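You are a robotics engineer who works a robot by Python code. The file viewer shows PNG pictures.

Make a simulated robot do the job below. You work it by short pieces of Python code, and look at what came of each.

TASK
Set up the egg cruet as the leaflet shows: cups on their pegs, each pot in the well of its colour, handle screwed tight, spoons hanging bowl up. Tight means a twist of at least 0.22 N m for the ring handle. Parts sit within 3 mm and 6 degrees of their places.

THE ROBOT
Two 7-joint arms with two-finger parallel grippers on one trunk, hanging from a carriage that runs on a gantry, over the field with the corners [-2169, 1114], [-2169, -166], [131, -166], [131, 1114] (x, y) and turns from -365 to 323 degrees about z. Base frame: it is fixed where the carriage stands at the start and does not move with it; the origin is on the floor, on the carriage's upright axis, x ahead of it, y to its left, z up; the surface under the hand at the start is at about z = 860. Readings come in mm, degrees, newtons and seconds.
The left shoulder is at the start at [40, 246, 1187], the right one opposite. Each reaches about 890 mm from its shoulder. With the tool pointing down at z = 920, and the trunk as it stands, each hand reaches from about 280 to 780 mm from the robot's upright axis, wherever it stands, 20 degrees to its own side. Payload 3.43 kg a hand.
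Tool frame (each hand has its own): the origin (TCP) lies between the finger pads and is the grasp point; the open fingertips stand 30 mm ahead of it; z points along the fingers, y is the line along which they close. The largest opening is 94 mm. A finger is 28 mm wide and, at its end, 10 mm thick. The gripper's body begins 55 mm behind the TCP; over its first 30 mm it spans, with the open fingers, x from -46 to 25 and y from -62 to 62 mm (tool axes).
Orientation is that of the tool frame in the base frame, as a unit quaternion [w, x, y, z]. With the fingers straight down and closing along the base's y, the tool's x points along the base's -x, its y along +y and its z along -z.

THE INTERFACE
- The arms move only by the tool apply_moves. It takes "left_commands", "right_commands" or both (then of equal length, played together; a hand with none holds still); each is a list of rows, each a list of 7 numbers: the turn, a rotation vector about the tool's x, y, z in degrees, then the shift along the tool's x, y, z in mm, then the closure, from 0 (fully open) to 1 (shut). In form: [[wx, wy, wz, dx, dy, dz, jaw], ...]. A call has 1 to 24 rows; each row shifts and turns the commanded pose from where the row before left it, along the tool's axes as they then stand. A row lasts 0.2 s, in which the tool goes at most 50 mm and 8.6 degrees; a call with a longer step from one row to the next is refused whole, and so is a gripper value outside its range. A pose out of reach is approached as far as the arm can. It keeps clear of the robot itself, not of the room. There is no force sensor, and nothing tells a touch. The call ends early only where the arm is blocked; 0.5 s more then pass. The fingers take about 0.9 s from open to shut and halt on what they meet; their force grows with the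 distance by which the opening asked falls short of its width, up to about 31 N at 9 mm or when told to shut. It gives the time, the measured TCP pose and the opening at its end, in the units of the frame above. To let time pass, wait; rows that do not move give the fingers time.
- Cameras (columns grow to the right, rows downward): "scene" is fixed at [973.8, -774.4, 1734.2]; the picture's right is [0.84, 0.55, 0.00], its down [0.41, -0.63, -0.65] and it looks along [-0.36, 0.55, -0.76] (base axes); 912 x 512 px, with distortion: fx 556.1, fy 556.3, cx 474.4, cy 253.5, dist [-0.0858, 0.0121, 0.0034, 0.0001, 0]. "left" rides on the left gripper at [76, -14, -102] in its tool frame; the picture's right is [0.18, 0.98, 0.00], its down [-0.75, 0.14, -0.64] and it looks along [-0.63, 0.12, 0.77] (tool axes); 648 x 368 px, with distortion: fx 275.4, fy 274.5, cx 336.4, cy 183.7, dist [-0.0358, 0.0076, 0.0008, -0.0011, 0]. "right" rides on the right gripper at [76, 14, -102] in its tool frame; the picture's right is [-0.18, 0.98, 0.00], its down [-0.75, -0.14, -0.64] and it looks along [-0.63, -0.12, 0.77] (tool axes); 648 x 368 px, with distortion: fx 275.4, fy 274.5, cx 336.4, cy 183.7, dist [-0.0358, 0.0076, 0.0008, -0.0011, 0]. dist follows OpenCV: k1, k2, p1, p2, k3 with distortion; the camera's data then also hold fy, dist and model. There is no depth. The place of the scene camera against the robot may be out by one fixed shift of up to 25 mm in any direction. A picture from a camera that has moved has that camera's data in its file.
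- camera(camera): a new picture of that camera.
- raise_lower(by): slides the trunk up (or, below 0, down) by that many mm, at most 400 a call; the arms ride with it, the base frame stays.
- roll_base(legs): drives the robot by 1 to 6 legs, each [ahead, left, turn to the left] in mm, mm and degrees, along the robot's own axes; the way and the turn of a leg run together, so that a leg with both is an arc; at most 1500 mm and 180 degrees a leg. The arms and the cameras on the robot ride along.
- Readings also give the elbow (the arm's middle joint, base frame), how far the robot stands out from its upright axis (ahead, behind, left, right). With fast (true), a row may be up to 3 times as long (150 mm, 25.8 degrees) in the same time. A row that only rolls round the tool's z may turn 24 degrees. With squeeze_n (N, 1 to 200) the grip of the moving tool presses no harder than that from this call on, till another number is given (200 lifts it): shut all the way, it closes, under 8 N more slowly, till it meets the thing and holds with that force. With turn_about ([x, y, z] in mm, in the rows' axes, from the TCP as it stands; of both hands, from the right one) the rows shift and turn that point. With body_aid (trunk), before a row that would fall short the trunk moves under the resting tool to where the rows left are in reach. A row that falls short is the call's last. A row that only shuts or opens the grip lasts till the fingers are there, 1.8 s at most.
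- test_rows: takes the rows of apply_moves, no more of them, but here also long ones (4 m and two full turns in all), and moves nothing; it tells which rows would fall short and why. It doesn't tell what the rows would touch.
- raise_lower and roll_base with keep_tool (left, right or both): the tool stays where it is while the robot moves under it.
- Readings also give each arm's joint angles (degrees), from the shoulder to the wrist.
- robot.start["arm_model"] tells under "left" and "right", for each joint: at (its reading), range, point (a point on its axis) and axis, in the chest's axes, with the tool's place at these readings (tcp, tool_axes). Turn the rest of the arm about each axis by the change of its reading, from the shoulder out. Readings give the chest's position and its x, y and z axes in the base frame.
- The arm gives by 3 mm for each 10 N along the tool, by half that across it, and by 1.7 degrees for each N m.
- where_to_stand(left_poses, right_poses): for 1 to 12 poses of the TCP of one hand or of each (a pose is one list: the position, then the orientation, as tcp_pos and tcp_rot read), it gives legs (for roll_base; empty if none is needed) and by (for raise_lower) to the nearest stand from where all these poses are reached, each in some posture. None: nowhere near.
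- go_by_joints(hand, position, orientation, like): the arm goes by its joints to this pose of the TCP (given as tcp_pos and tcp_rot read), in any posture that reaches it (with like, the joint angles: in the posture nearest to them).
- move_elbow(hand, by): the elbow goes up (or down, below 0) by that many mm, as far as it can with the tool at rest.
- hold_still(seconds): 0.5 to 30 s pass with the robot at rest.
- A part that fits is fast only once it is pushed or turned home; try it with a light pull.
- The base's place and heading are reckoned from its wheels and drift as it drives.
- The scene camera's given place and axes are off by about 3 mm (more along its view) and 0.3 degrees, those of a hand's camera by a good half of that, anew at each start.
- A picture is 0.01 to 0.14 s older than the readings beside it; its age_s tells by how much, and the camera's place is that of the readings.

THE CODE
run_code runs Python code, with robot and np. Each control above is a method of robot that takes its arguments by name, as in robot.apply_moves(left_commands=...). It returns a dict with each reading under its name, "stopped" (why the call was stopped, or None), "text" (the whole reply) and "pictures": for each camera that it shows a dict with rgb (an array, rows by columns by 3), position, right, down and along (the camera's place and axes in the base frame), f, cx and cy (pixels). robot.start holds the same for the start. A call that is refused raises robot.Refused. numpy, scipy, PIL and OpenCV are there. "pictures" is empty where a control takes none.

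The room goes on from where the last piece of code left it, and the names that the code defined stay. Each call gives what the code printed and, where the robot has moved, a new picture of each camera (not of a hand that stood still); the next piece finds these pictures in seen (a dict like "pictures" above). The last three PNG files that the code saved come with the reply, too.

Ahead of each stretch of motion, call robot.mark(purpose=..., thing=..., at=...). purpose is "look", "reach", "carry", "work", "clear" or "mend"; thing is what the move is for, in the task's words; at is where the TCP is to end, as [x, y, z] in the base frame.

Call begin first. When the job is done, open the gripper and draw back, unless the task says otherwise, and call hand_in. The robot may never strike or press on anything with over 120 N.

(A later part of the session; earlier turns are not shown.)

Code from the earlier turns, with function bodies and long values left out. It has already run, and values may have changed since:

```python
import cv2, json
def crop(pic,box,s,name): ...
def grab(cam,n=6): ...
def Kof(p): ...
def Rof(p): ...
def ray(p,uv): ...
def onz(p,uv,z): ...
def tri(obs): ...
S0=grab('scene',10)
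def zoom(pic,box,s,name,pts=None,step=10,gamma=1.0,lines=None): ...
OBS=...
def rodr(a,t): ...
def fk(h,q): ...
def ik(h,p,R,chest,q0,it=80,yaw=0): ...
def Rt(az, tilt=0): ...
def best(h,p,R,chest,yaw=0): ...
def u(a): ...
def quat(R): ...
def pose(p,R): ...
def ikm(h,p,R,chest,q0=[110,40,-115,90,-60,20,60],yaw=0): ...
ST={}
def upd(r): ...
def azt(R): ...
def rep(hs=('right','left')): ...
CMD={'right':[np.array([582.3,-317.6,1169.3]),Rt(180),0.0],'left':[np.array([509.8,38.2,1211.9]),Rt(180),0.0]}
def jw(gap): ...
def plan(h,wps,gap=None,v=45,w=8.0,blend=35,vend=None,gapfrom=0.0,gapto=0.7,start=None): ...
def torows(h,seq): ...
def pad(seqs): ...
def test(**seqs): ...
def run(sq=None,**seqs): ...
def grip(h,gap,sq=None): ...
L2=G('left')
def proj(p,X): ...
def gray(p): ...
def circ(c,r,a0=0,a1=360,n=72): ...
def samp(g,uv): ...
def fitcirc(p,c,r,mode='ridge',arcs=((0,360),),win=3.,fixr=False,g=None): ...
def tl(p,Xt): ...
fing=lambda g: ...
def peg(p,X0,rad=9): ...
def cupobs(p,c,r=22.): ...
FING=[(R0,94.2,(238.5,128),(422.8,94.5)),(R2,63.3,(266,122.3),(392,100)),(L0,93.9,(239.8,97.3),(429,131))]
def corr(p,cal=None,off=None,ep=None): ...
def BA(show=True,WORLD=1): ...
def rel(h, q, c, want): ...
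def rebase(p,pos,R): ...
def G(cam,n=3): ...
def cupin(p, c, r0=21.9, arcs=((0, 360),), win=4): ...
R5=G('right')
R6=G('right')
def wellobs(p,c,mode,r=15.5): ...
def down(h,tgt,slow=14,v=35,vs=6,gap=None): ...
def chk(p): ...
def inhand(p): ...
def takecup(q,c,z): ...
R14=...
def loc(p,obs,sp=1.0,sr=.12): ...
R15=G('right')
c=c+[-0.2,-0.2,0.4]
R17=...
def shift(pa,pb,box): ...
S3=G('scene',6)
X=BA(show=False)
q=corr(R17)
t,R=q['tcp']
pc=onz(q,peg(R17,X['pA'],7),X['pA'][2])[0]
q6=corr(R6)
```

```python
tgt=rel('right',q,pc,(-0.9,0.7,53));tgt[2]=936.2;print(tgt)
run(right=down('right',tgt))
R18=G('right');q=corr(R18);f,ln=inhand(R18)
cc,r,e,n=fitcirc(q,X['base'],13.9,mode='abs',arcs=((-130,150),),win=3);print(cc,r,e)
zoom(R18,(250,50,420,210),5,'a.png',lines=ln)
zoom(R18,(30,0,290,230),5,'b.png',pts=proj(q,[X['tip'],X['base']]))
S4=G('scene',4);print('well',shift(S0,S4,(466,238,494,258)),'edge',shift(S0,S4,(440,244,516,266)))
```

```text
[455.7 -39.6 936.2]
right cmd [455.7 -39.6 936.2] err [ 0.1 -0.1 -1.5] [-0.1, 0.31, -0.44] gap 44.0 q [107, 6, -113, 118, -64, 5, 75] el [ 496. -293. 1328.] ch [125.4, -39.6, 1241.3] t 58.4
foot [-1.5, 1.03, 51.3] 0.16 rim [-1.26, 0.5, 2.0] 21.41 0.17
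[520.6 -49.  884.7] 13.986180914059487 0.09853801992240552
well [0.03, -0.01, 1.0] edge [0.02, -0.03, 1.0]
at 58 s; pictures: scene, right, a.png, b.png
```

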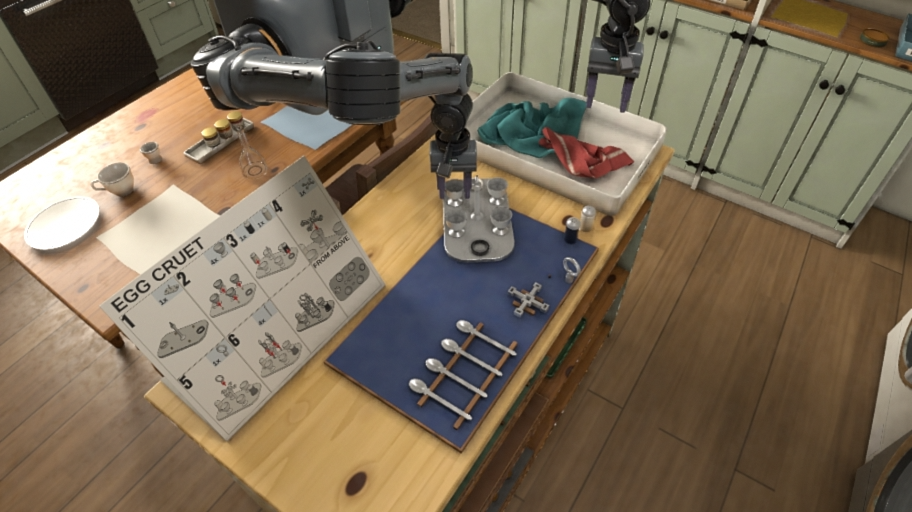

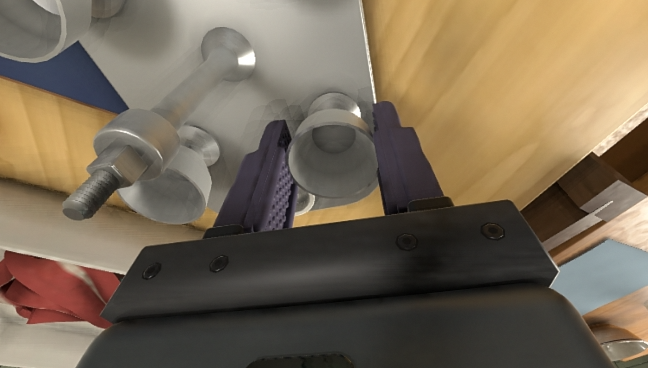

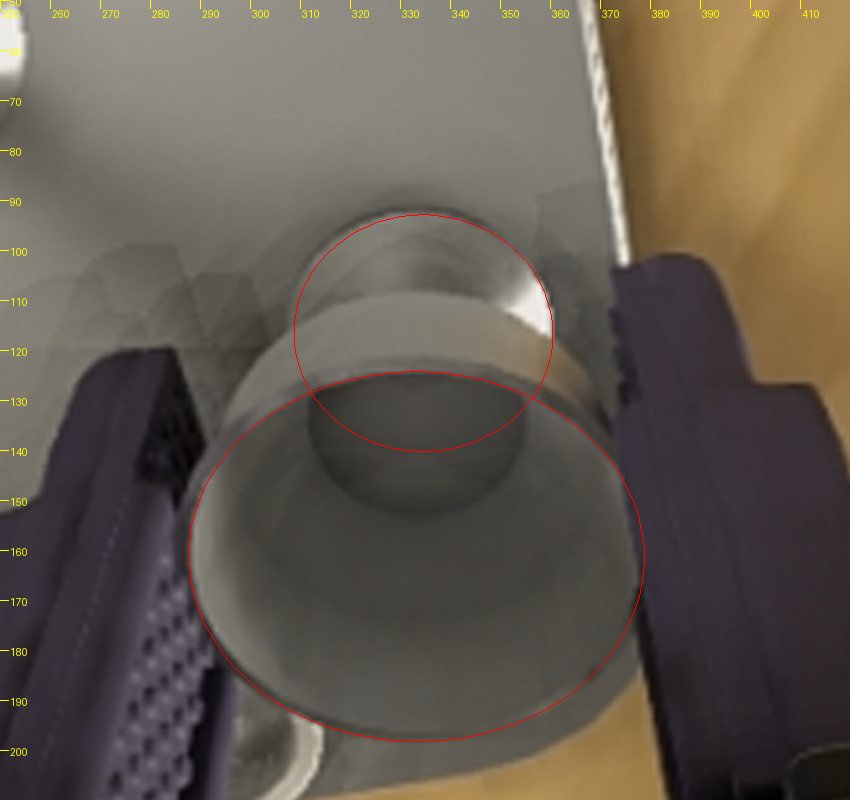

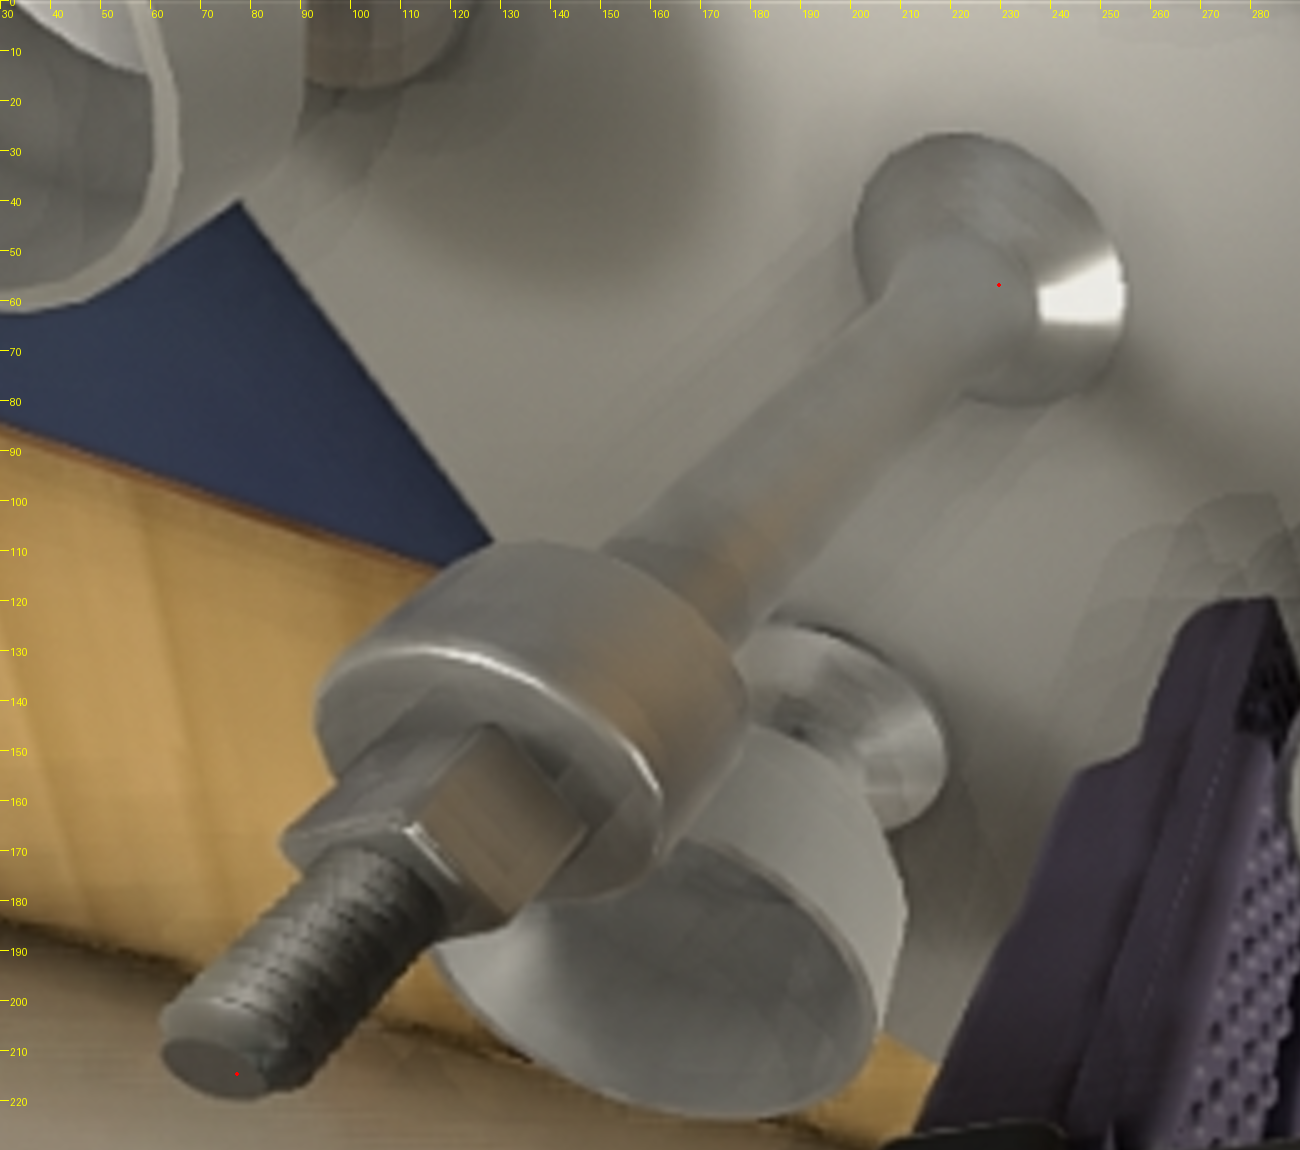

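```python
robot.mark(purpose='clear',thing='fourth egg cup',at=[455.7,-39.6,1000])
grip('right',58)
p0=CMD['right'][0]
robot.mark(purpose='reach',thing='black pot (left hand); right hand makes room',at=[717.5,8,925])
a=plan('right',[(p0+[0,0,70],Rt(305)),((455,-110,1045),Rt(300)),((690,-340,1030),Rt(270))],gap=94,blend=22,gapfrom=.45,gapto=.9)
b=plan('left',[((715,20,1040),Rt(290)),((717.6,8.1,980),Rt(290))],gap=50,blend=25,v=30)
b=[tuple(CMD['left'])]*(max(0,len(a)-len(b)))+b
r=test(right=a,left=b)
if 'every row' in r['text']:
    run(right=a,left=b)
    L3=G('left');R19=G('right');q=corr(L3)
    zoom(L3,(230,40,440,230),6,'a.png',pts=proj(q,[X['pep'],X['salt'],X['k1'],X['k2']]))
```

```text
right cmd [455.7 -39.6 936.2] err [ 0.4 -0.3 -1.9] [-0.15, 0.21, 0.13] gap 57.8 q [106, 6, -114, 118, -63, 5, 74] el [ 494. -292. 1326.] ch [125.5, -39.4, 1241.2] t 59.3
TEST 13 rows: every row is in reach
right cmd [ 690. -340. 1030.] err [ 1.3 -0.2 -1.8] [0.0, 0.0, -0.16] gap 94.1 q [116, 36, -125, 84, -73, 23, 44] el [ 435. -466. 1354.] ch [125.5, -39.4, 1240.9] t 62.7
left cmd [717.6   8.1 980. ] err [ 0.1 -1.6 -0.5] [-0.09, 0.07, -0.21] gap 50.3 q [109, 1, -128, 66, -61, 32, -92] el [ 490.  185. 1333.] ch [125.5, -39.4, 1240.9] t 62.7
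at 63 s; pictures: scene, right, left, a.png
```

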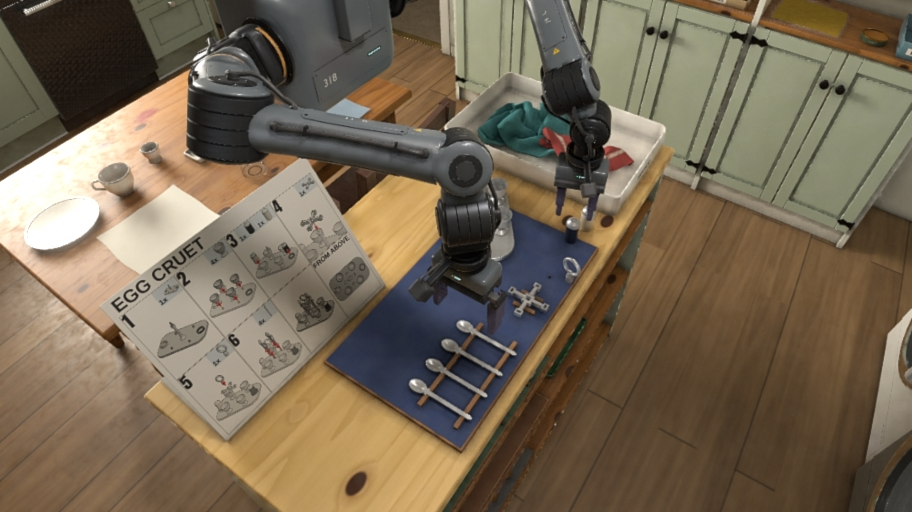

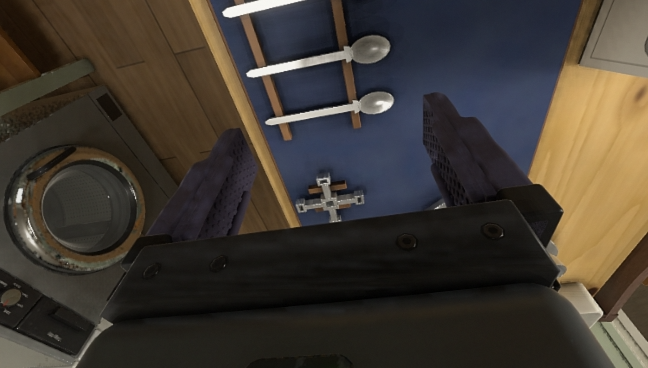

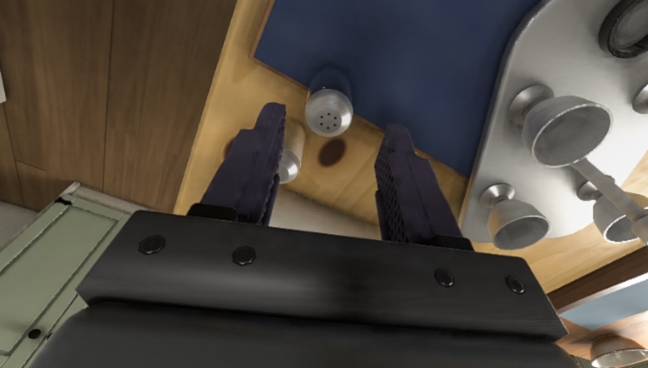

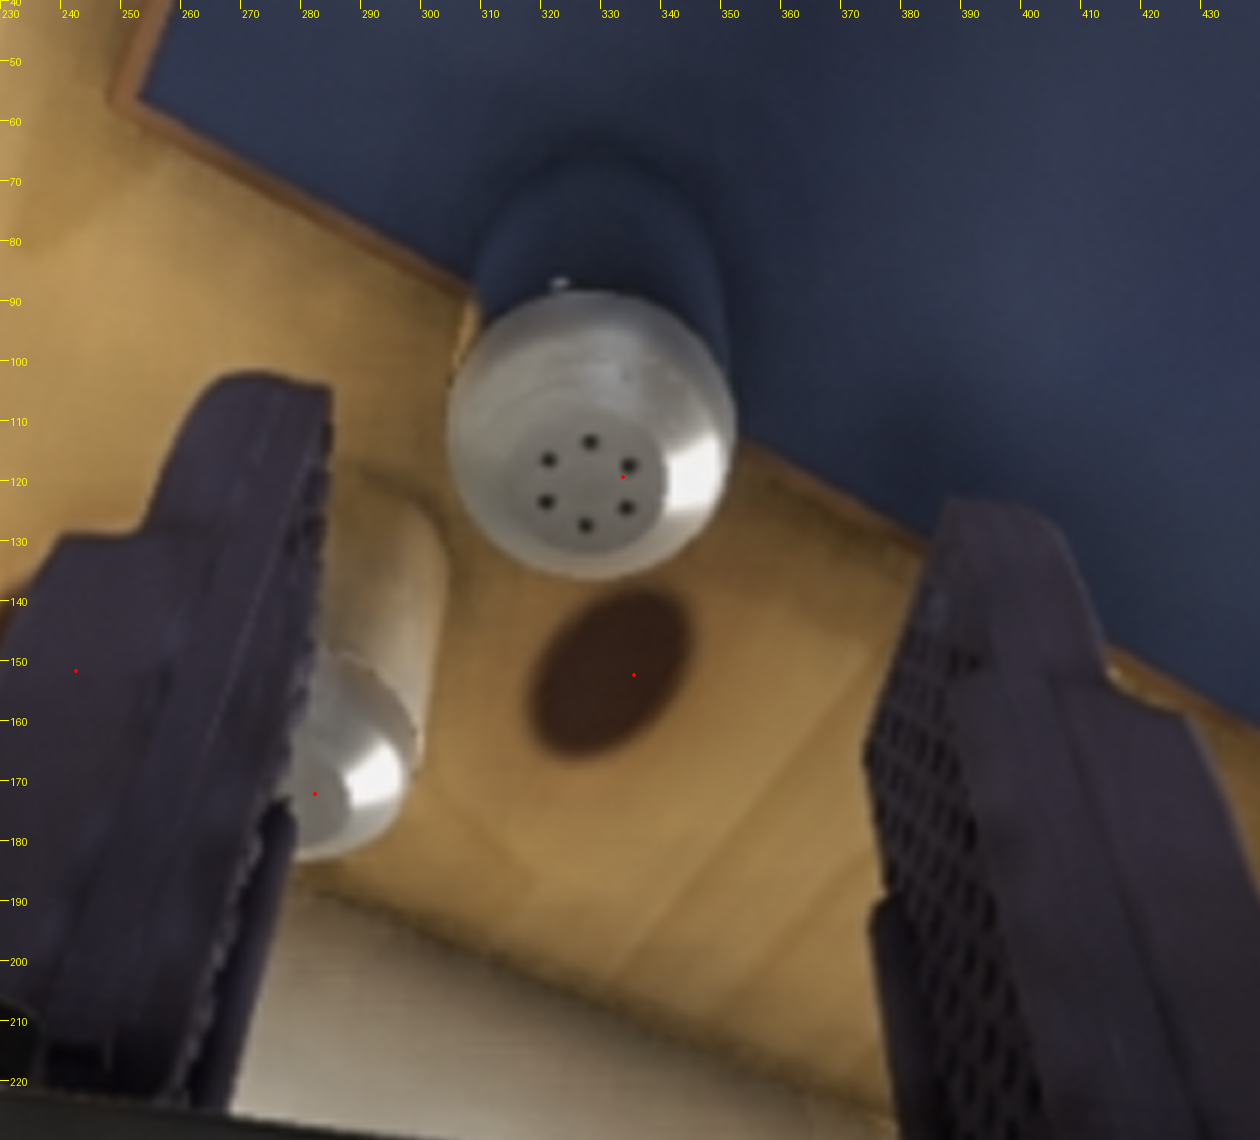

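```python
OBS['pep']+=[(L3,(327.9,120.5))];OBS['k1']+=[(L3,(331.5,152))]
FING.append((L3,50.3,(285.3,104.5),(387.3,123)));FING.append((L2,54.9,(280,103.5),(392.5,124)))
zoom(L3,(470,0,648,260),5,'a.png',pts=proj(corr(L3),[X['tip'],X['base']]))
zoom(L2,(240,80,430,180),6,'b.png')
zoom(R19,(200,0,420,230),6,'c.png',pts=proj(corr(R19),np.array(list(X.values()))))
```

```text
at 63 s; pictures: a.png, b.png, c.png
```

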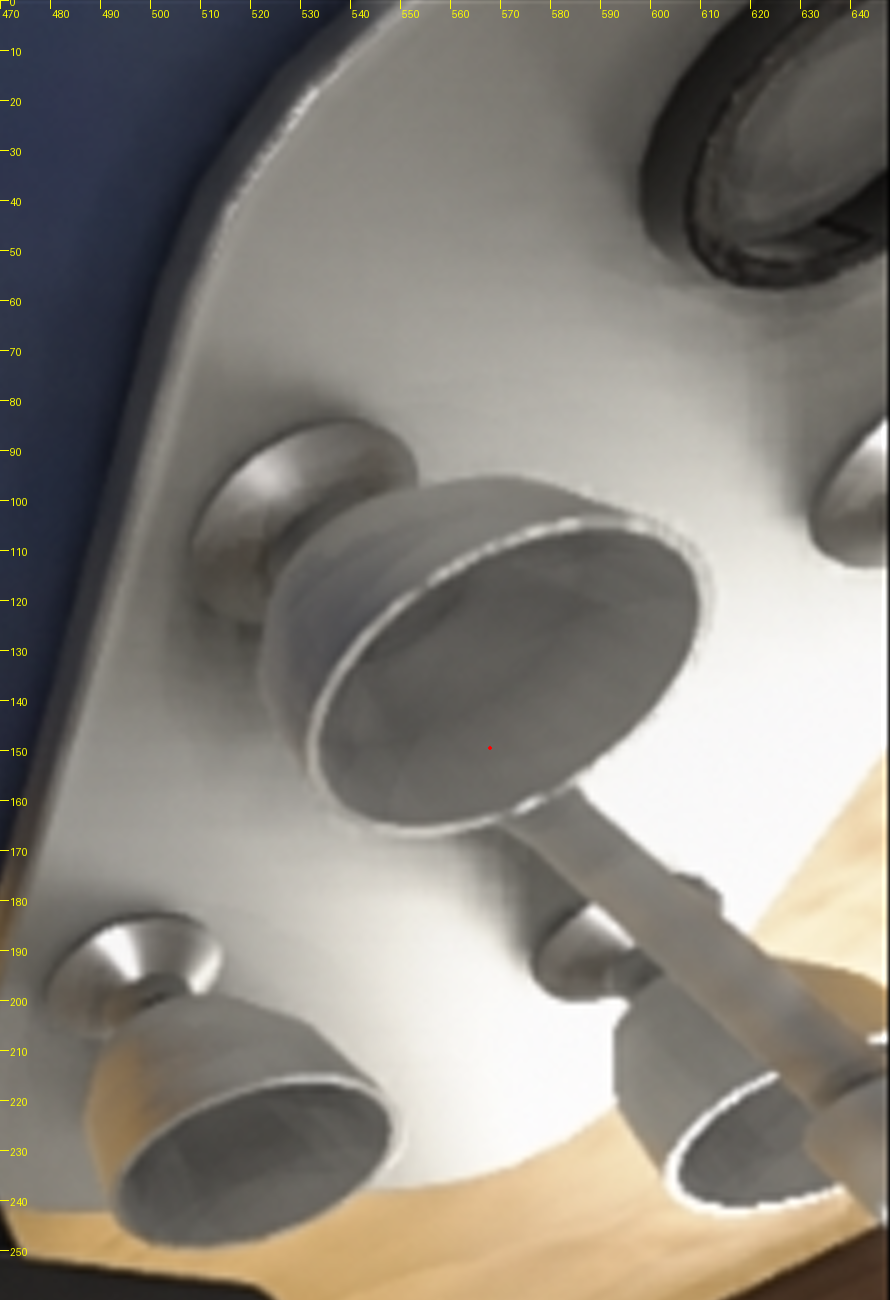

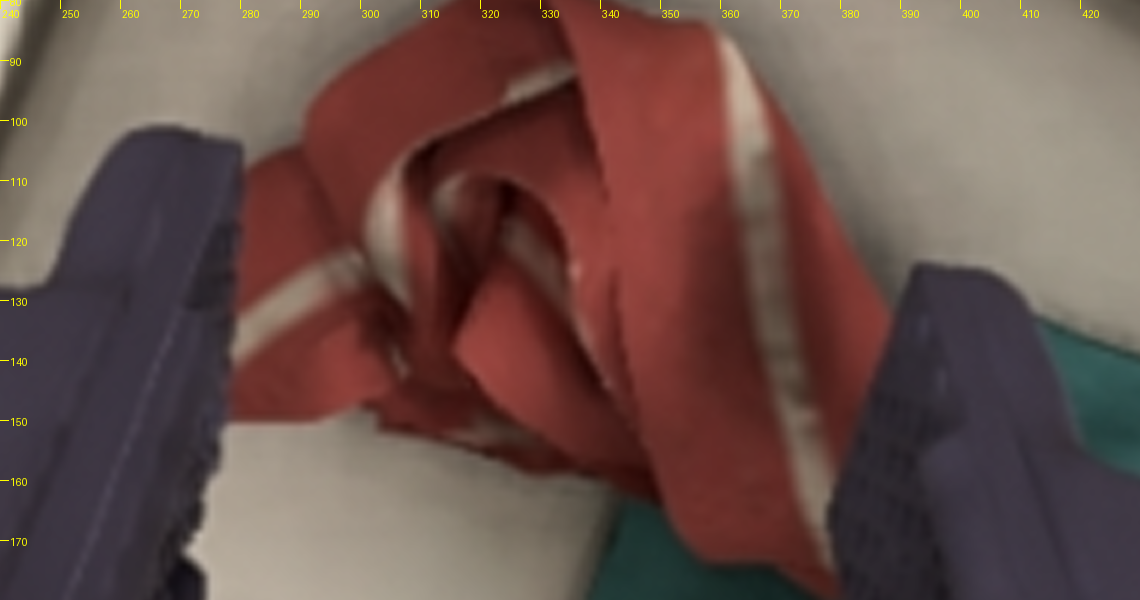

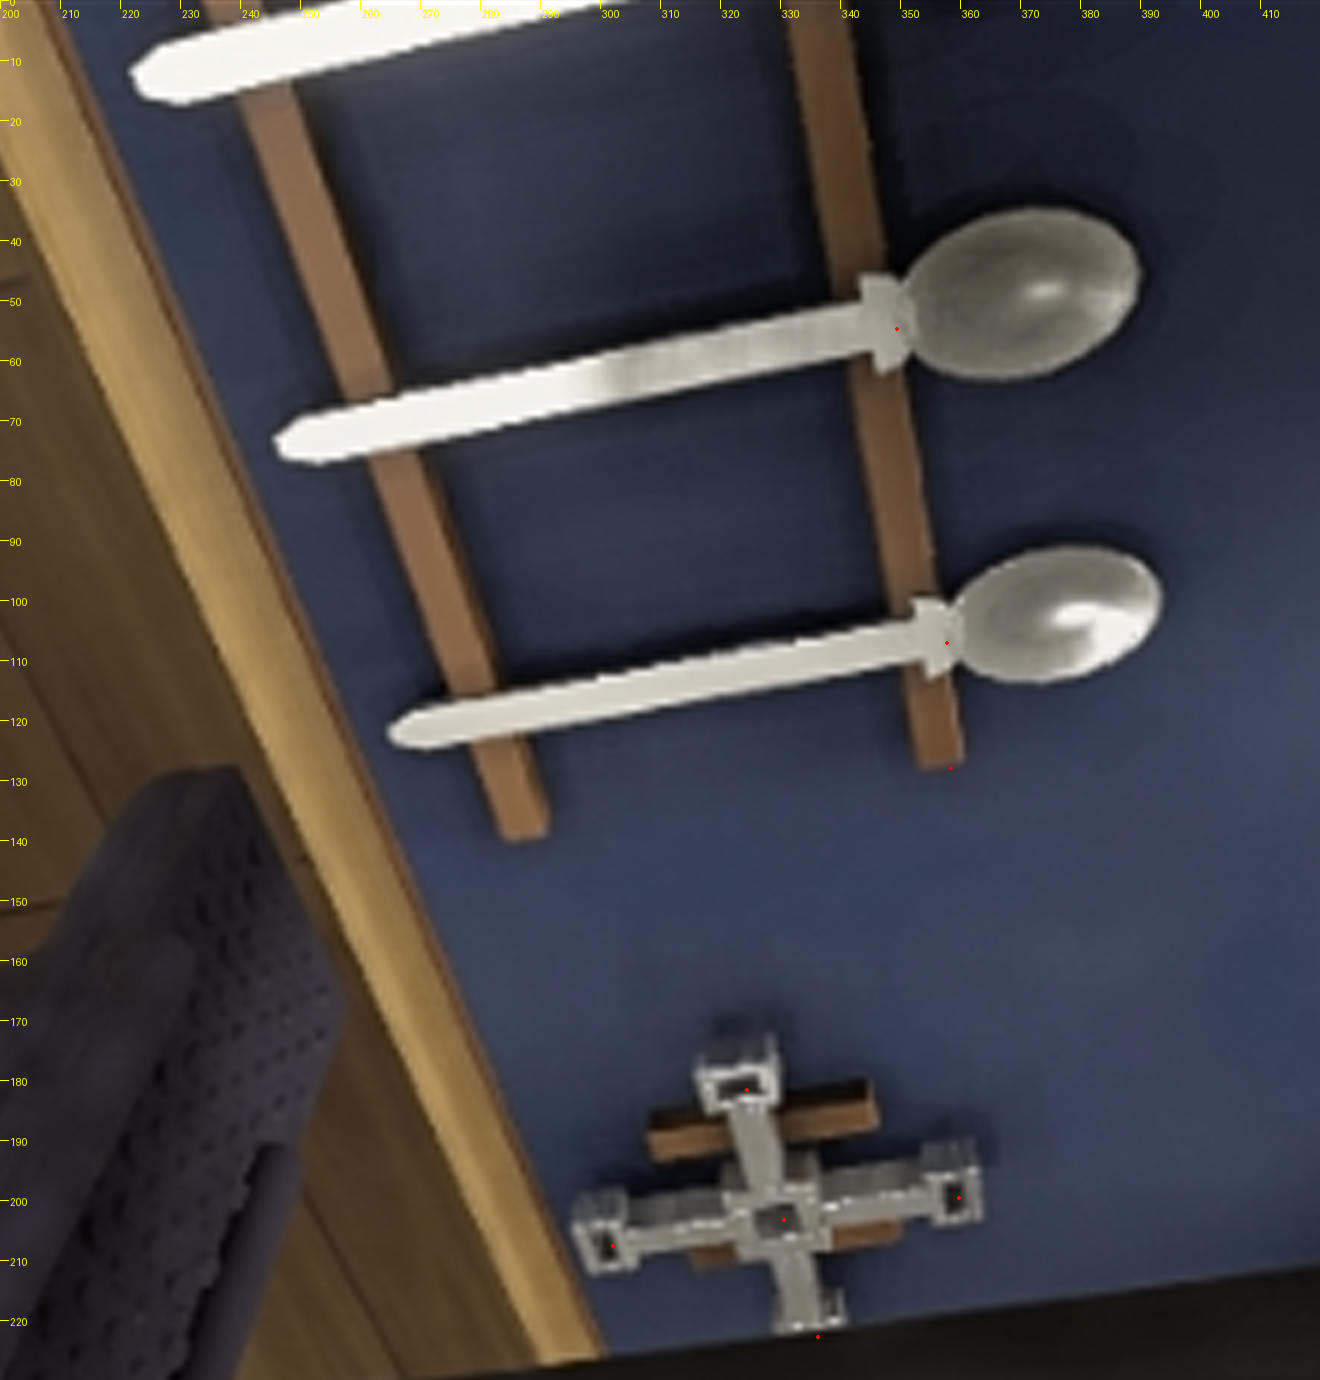

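```python
for n,uv in (('cS',(323.1,181)),('cW',(359.2,199.3)),('cE',(301,207.5)),('car',(329.6,203.2)),('s1',(356.5,106)),('s2',(348,53.7)),('rail',(356.8,127.6))): OBS[n]+=[(R19,uv)]
OBS['tip']+=[(R18,(72.8,213.5))]
qq=corr(R18);OBS['base'].append((R18,tuple(proj(qq,fitcirc(qq,X['base'],13.9,mode='abs',arcs=((-130,150),),win=3)[0])[0])))
OBS['rD']=[(R14,cupobs(R14,(583,-57.5,935))),(L3,cupobs(L3,(584,-57.5,935)))]
OBS['rB']=[(R17,cupobs(R17,(529,17,934))),(L3,cupobs(L3,(529,17,934)))]
X=BA(show=False)
for n in ('pB','pD','rB','rD','tip','base','wW','car','pep','salt','k1'): print(n,X[n],[np.round(proj(corr(p),X[n])[0]-uv,1).tolist() for p,uv in OBS[n]])
q=corr(L3);t,R=q['tcp'];c=onz(q,(327.9,120.5),X['pep'][2])[0];print(np.round(L3['off'],2),t,c,(c-t)@R)
print('cap',fitcirc(q,c-[0,0,9],14,mode='abs',arcs=((0,360),),win=2))
zoom(L3,(290,50,370,150),10,'a.png',lines=[proj(q,circ(c-[0,0,9],14)),proj(q,circ(c-[0,0,60],14))],gamma=.6)
```

```text
scene [0.17, -0.15, -0.01, 14.2, -6.55, -6.07] [0.17, 0.18, 0.14, 3.62, 3.41, 2.67]
left [-0.14, -0.21, -0.31, 2.13, 0.27, 3.34] [0.12, 0.1, 0.11, 0.35, 1.15, 1.39]
right [-0.05, 0.07, 0.14, 1.99, 3.44, 0.02] [0.09, 0.08, 0.08, 0.29, 1.14, 1.32]
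ep {0: array([-0.9,  1.4,  0. ]), 101: array([-1.6,  1.5, -0. ]), -1: None} finger [-0.8 -1.9  2.7] [0.6 1.9 0.5]
pB [529.3  17.7 889.5] [[0.1, -0.2], [0.1, -0.2], [0.0, 0.1], [0.1, 0.0], [-0.2, -0.2], [0.2, -0.0], [-0.0, 0.1], [-0.2, -0.0]]
pD [585.2 -58.1 891. ] [[-0.2, -0.1], [-0.0, -0.2], [0.1, -0.4], [-0.1, 0.2], [-0.0, 0.1], [-0.1, 0.1]]
rB [527.7  18.9 931.9] [[-0.1, 0.2], [0.1, -0.3]]
rD [584.6 -57.3 934.6] [[-0.2, -0.1], [-0.2, 0.1]]
tip [518.9 -47.1 999.5] [[0.1, 0.0], [-0.0, -0.1], [0.1, -0.2], [0.1, 0.5], [0.0, -0.0], [0.0, 0.1], [-0.0, -0.0]]
base [519.9 -48.3 885. ] [[0.1, -0.1], [0.0, 0.2], [-0.1, 0.1], [0.1, 0.1]]
wW [459.8  31.4 892. ] [[-0.2, -0.2], [0.0, 0.1], [-0.1, -0.1], [-0.1, 0.3], [-0.0, 0.0], [0.2, 0.3], [-0.0, -0.4]]
car [ 724.3 -185.4  892. ] [[-0.2, 0.3], [-0.1, -0.2], [0.2, 0.2], [-0.1, -0.2], [-0.0, 0.4], [0.1, -0.1], [0.1, -0.2]]
pep [718.2  10.8 932.9] [[0.3, -0.0], [0.3, 0.2], [0.1, -0.2]]
salt [726.2  71.6 921.2] [[-0.0, -0.1], [-0.0, 0.2]]
k1 [683.1  69.7 863.1] [[-0.0, 0.1], [0.3, 0.2], [-0.2, 0.4], [0.1, -0.0], [0.1, -0.2], [0.2, 0.3]]
[ 0.  -0.   0.  -0.6 -0.4 -1. ] [715.4   9.1 979. ] [718.2  10.9 932.9] [-0.8 -3.2 46.2]
cap (array([718.5,  11. , 923.9]), np.float64(15.473122259728793), 0.36146171431223184, 88)
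at 63 s; pictures: a.png
```

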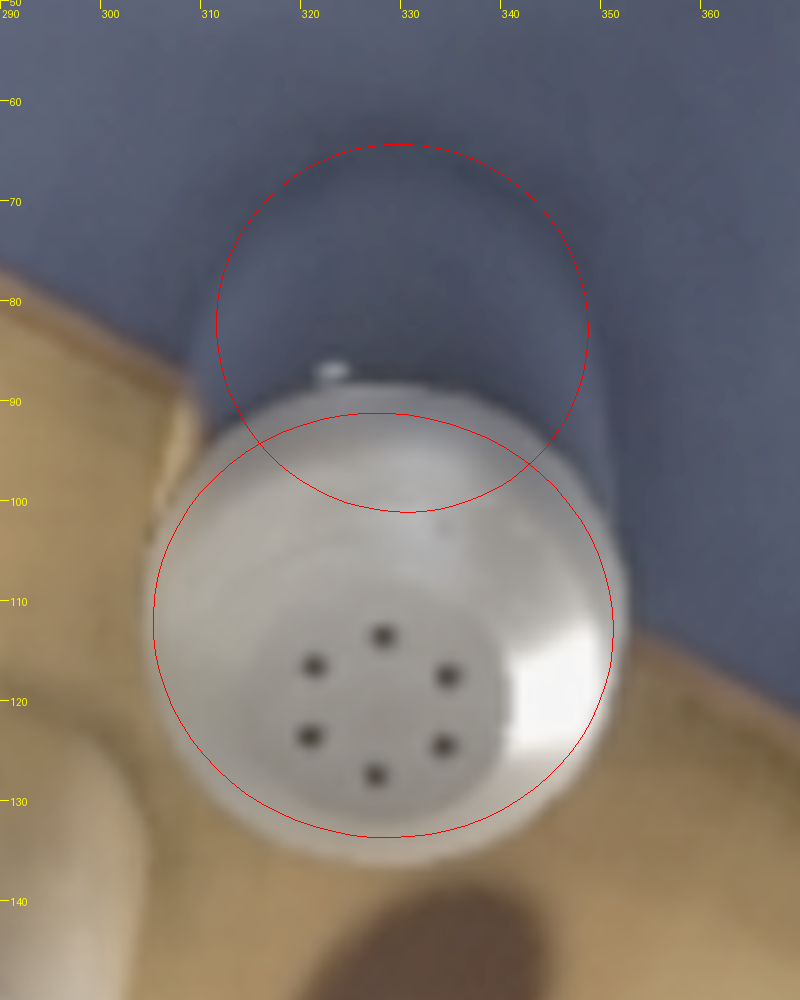

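```python
robot.mark(purpose='reach',thing='black pot',at=[718,11,921])
tgt=rel('left',q,c,(-0.8,0,-12));print(tgt)
run(left=plan('left',[tgt+[0,0,42],tgt],gap=42,v=28,blend=8,gapto=.5),sq=7);grip('left',23)
L4=G('left');q4=corr(L4)
zoom(L4,(270,70,400,220),7,'a.png',pts=proj(q4,X['pep']),gamma=.7)
C1=X['base'].copy();AX=(X['pA']+X['pB']-X['pC']-X['pD']);AX/=np.linalg.norm(AX);print(AX*100,np.degrees(np.arctan2(AX[1],AX[0])))
wB=2*(X['base']+[0,0,X['wW'][2]-X['base'][2]+1.9])-X['wW'];print(wB)
qq=corr(R5);print(fitcirc(qq,wB,19.8,mode='in',arcs=((-60,120),),win=2))
zoom(R5,(500,100,610,190),10,'b.png',lines=[proj(qq,circ(wB,19.8)),proj(qq,circ(wB,16)),proj(qq,circ(wB-[0,0,9],19.8))],gamma=.6)
```

```text
[720.6   9.2 921.8]
left cmd [720.6   9.2 921.8] err [ 0.5  1.4 -0.2] [0.09, -0.07, -0.05] gap 44.3 q [102, 0, -128, 62, -60, 28, -94] el [ 504.  179. 1292.] ch [125.5, -39.4, 1241.4] t 63.9
left cmd [720.6   9.2 921.8] err [ 0.4  1.3 -0.4] [0.0, 0.0, -0.21] gap 29.6 q [102, 0, -128, 62, -60, 28, -94] el [ 504.  179. 1292.] ch [125.5, -39.4, 1241.4] t 66.0
[-59.5  80.4  -1.7] 126.50686860206923
[ 580.1 -128.   895.8]
(array([ 578.4, -126.7,  895.8]), np.float64(19.25268856639388), 0.11974220001453872, 45)
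at 66 s; pictures: scene, left, a.png, b.png
```

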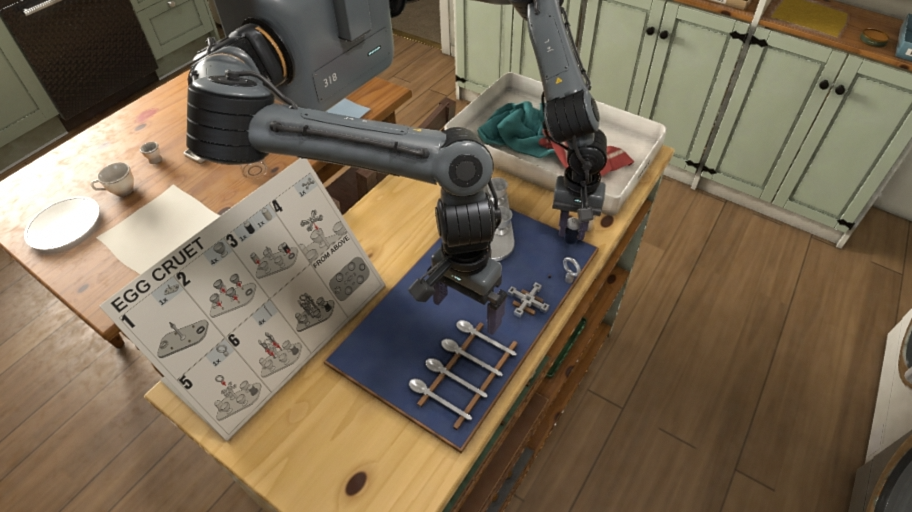

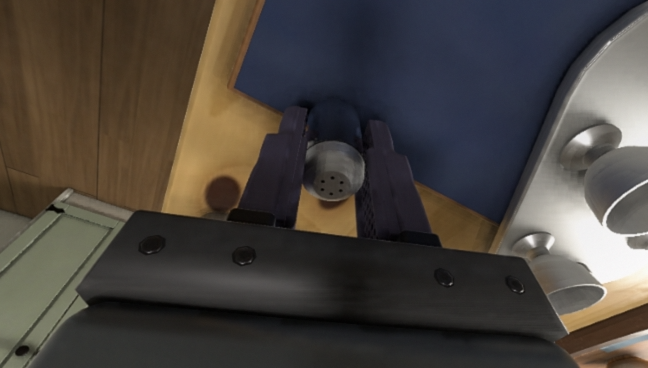

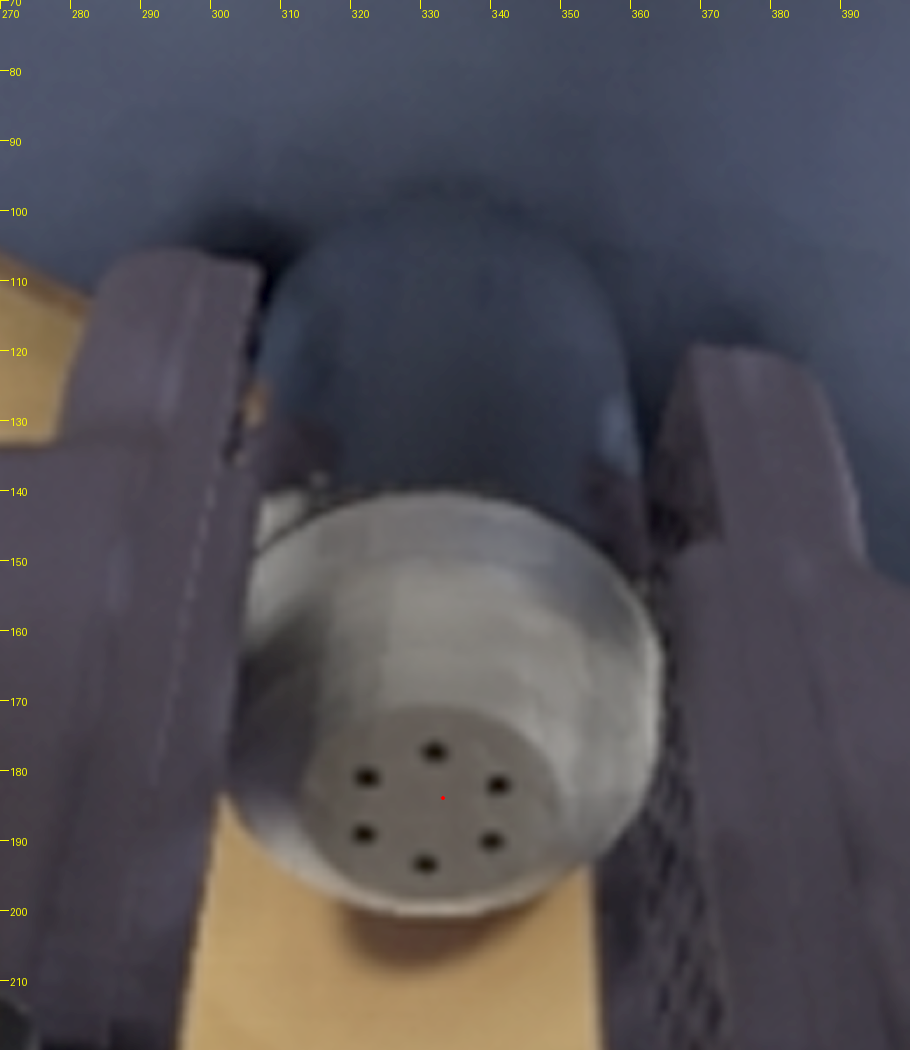

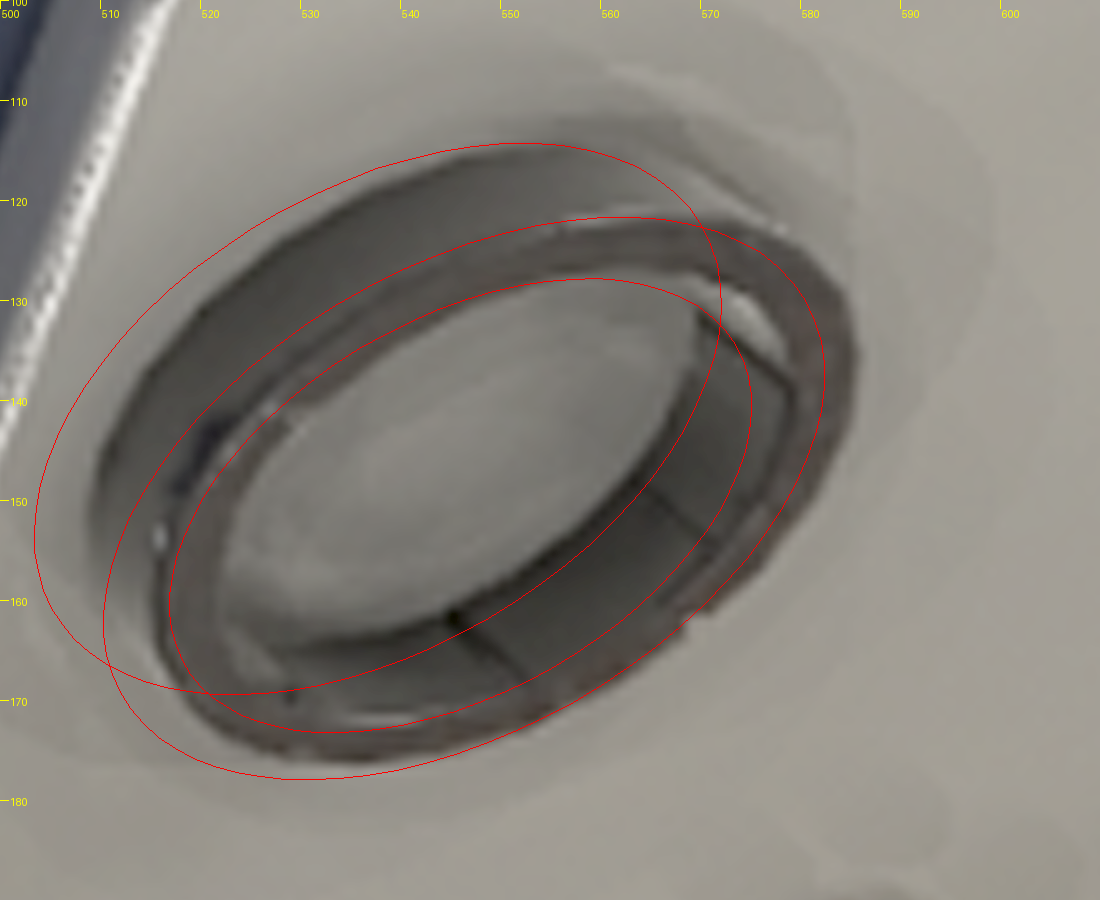

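```python
robot.mark(purpose='carry',thing='black pot into the black well',at=[579,-127,935])
p0=CMD['left'][0]
a=plan('left',[(p0+[0,0,50],Rt(290)),((670,-50,1005),Rt(298)),((580.5,-128,1006),Rt(306.5))],v=40,blend=25);r=test(left=a)
if 'every row' in r['text']:
    run(left=a);L5=G('left');q=corr(L5);t,R=q['tcp']
    zoom(L5,(270,30,400,220),7,'a.png',lines=[proj(q,circ((578.6,-126.5,895.3),19.3)),proj(q,circ(tl(q,(-1,0,48)),15))],gamma=.7)
```

```text
TEST 8 rows: every row is in reach
left cmd [ 580.5 -128.  1006. ] err [-0.4  0.6  0. ] [-0.1, 0.31, -0.14] gap 29.6 q [111, -7, -112, 83, -68, 24, -53] el [ 480.  138. 1352.] ch [125.5, -39.4, 1240.7] t 68.1
at 68 s; pictures: scene, left, a.png
```

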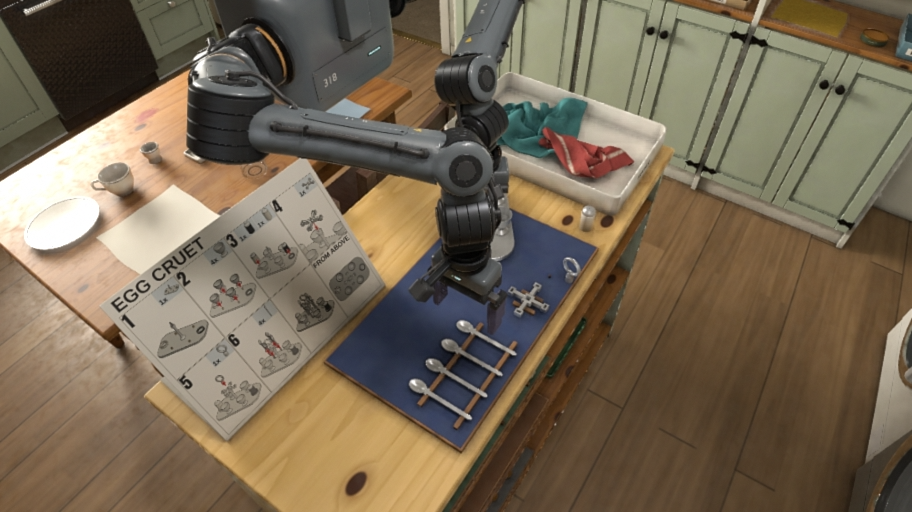

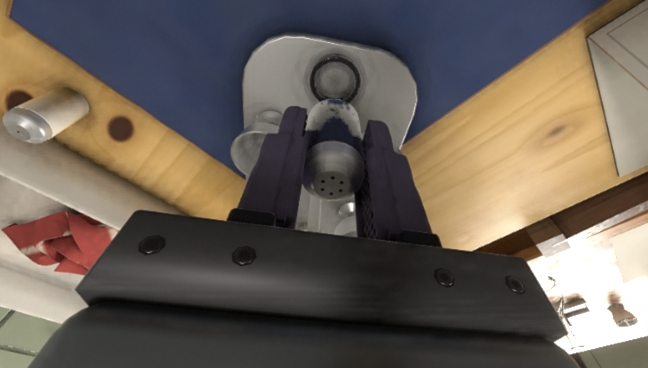

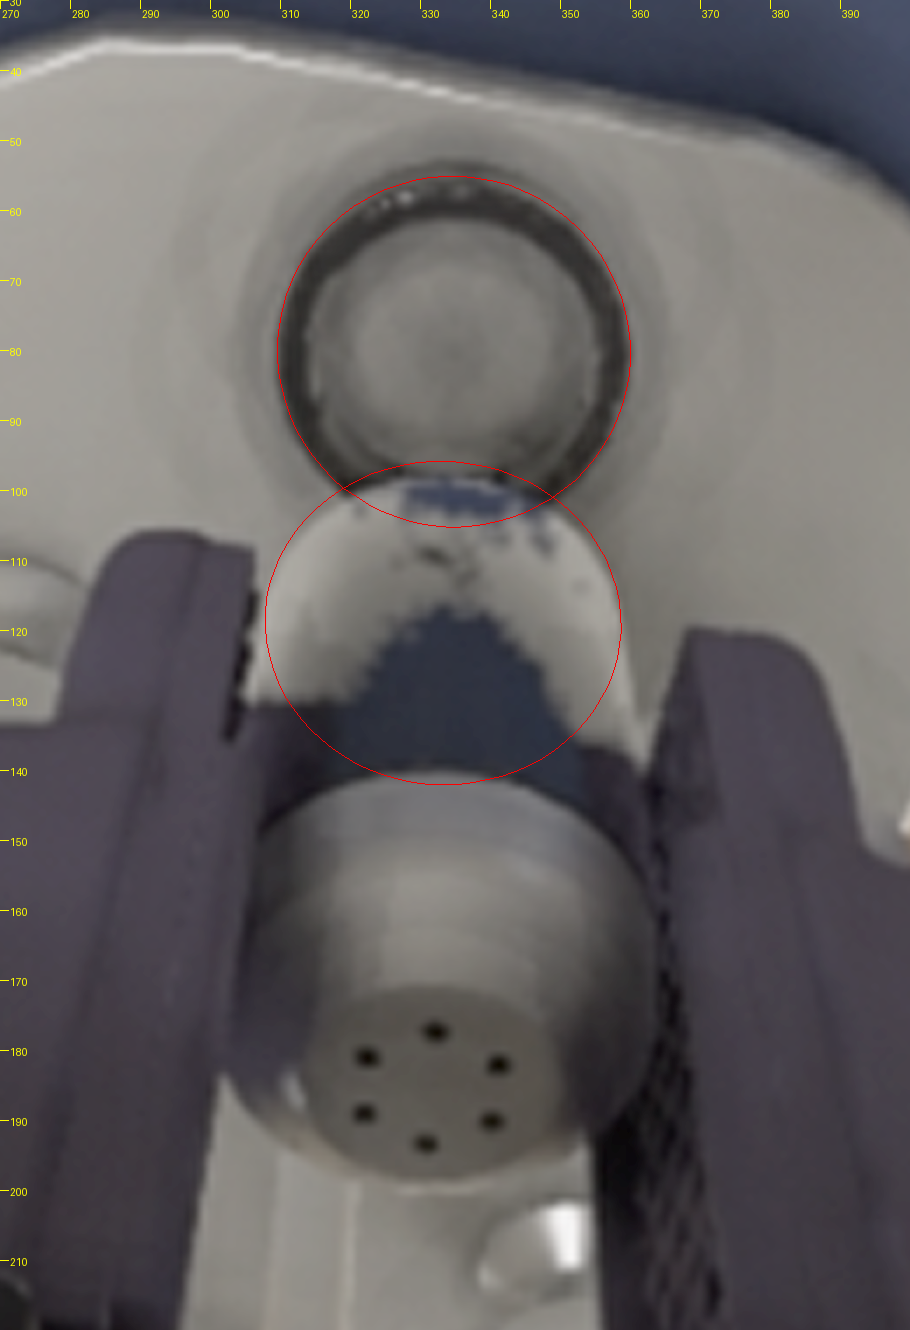

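```python
q=loc(L5,[(X['k1'],(121,128.7)),(X['salt'],(20.5,132.3))]) if False else corr(L5);t,R=q['tcp']
cw,r,e,n=fitcirc(q,(578.6,-126.5,895.3),17.7,mode='dark',arcs=((-180,70),),win=2.5);print(cw,r,e,(cw-t)@R)
cw2,r,e,n=fitcirc(q,(578.6,-126.5,895.3),16,mode='out',arcs=((-160,50),),win=1.5);print(cw2,r,e,(cw2-t)@R)
print('pot top',(onz(q,(331.5,185.3),t[2]+12)[0]-t)@R,(onz(q,(331.5,185.3),t[2]+13)[0]-t)@R)
print(proj(q,[X['k1'],X['salt']]))
zoom(L5,(0,80,150,160),9,'a.png',pts=proj(q,[X['k1'],X['salt']]),step=5)
```

```text
[ 577.8 -125.6  895.3] 17.485511427920866 0.17303745961425676 [ -1.4   0.3 110.7]
[ 578.  -125.7  895.3] 16.024799525496 0.13788051831360093 [ -1.2   0.2 110.7]
pot top [ -0.5  -0.  -12. ] [  0.4  -0.1 -13. ]
[[121.6 127.8]
 [ 20.1 129.7]]
at 68 s; pictures: a.png
```

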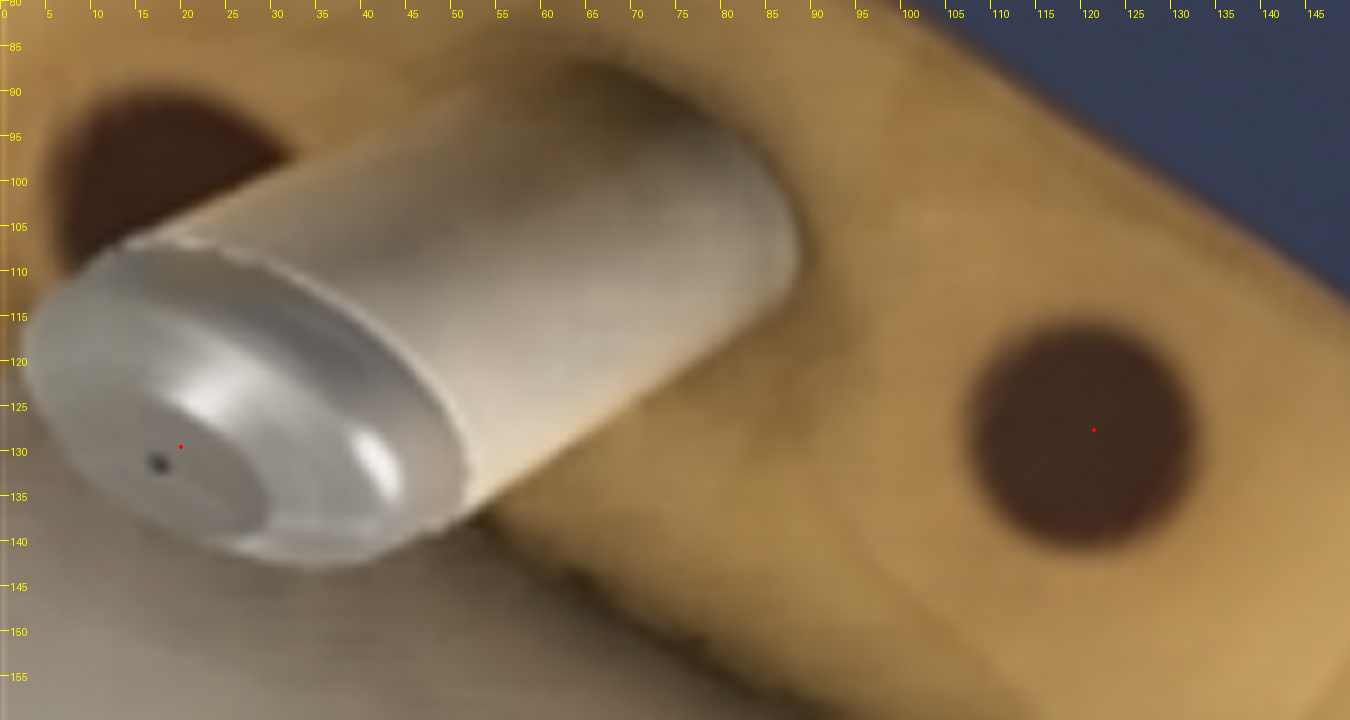

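```python
tgt=rel('left',q,(cw+cw2)/2,(-1.15,-0.1,48));tgt[2]=934.2;print(tgt)
run(left=down('left',tgt))
L6=G('left');q=corr(L6);t,R=q['tcp']
print('pot in hand',shift(L5,L6,(316,172,348,197)))
zoom(L6,(270,60,400,220),6,'a.png',lines=[proj(q,circ(cw,19.3))],gamma=.7)
```

```text
[ 580.1 -128.1  934.2]
left cmd [ 580.1 -128.1  934.2] err [-0.2 -0.  -1.2] [-0.1, 0.31, -0.14] gap 29.6 q [104, -8, -116, 81, -64, 18, -53] el [ 490.  125. 1306.] ch [125.5, -39.4, 1240.7] t 70.0
pot in hand [-0.03, -0.05, 0.95]
at 70 s; pictures: scene, left, a.png
```

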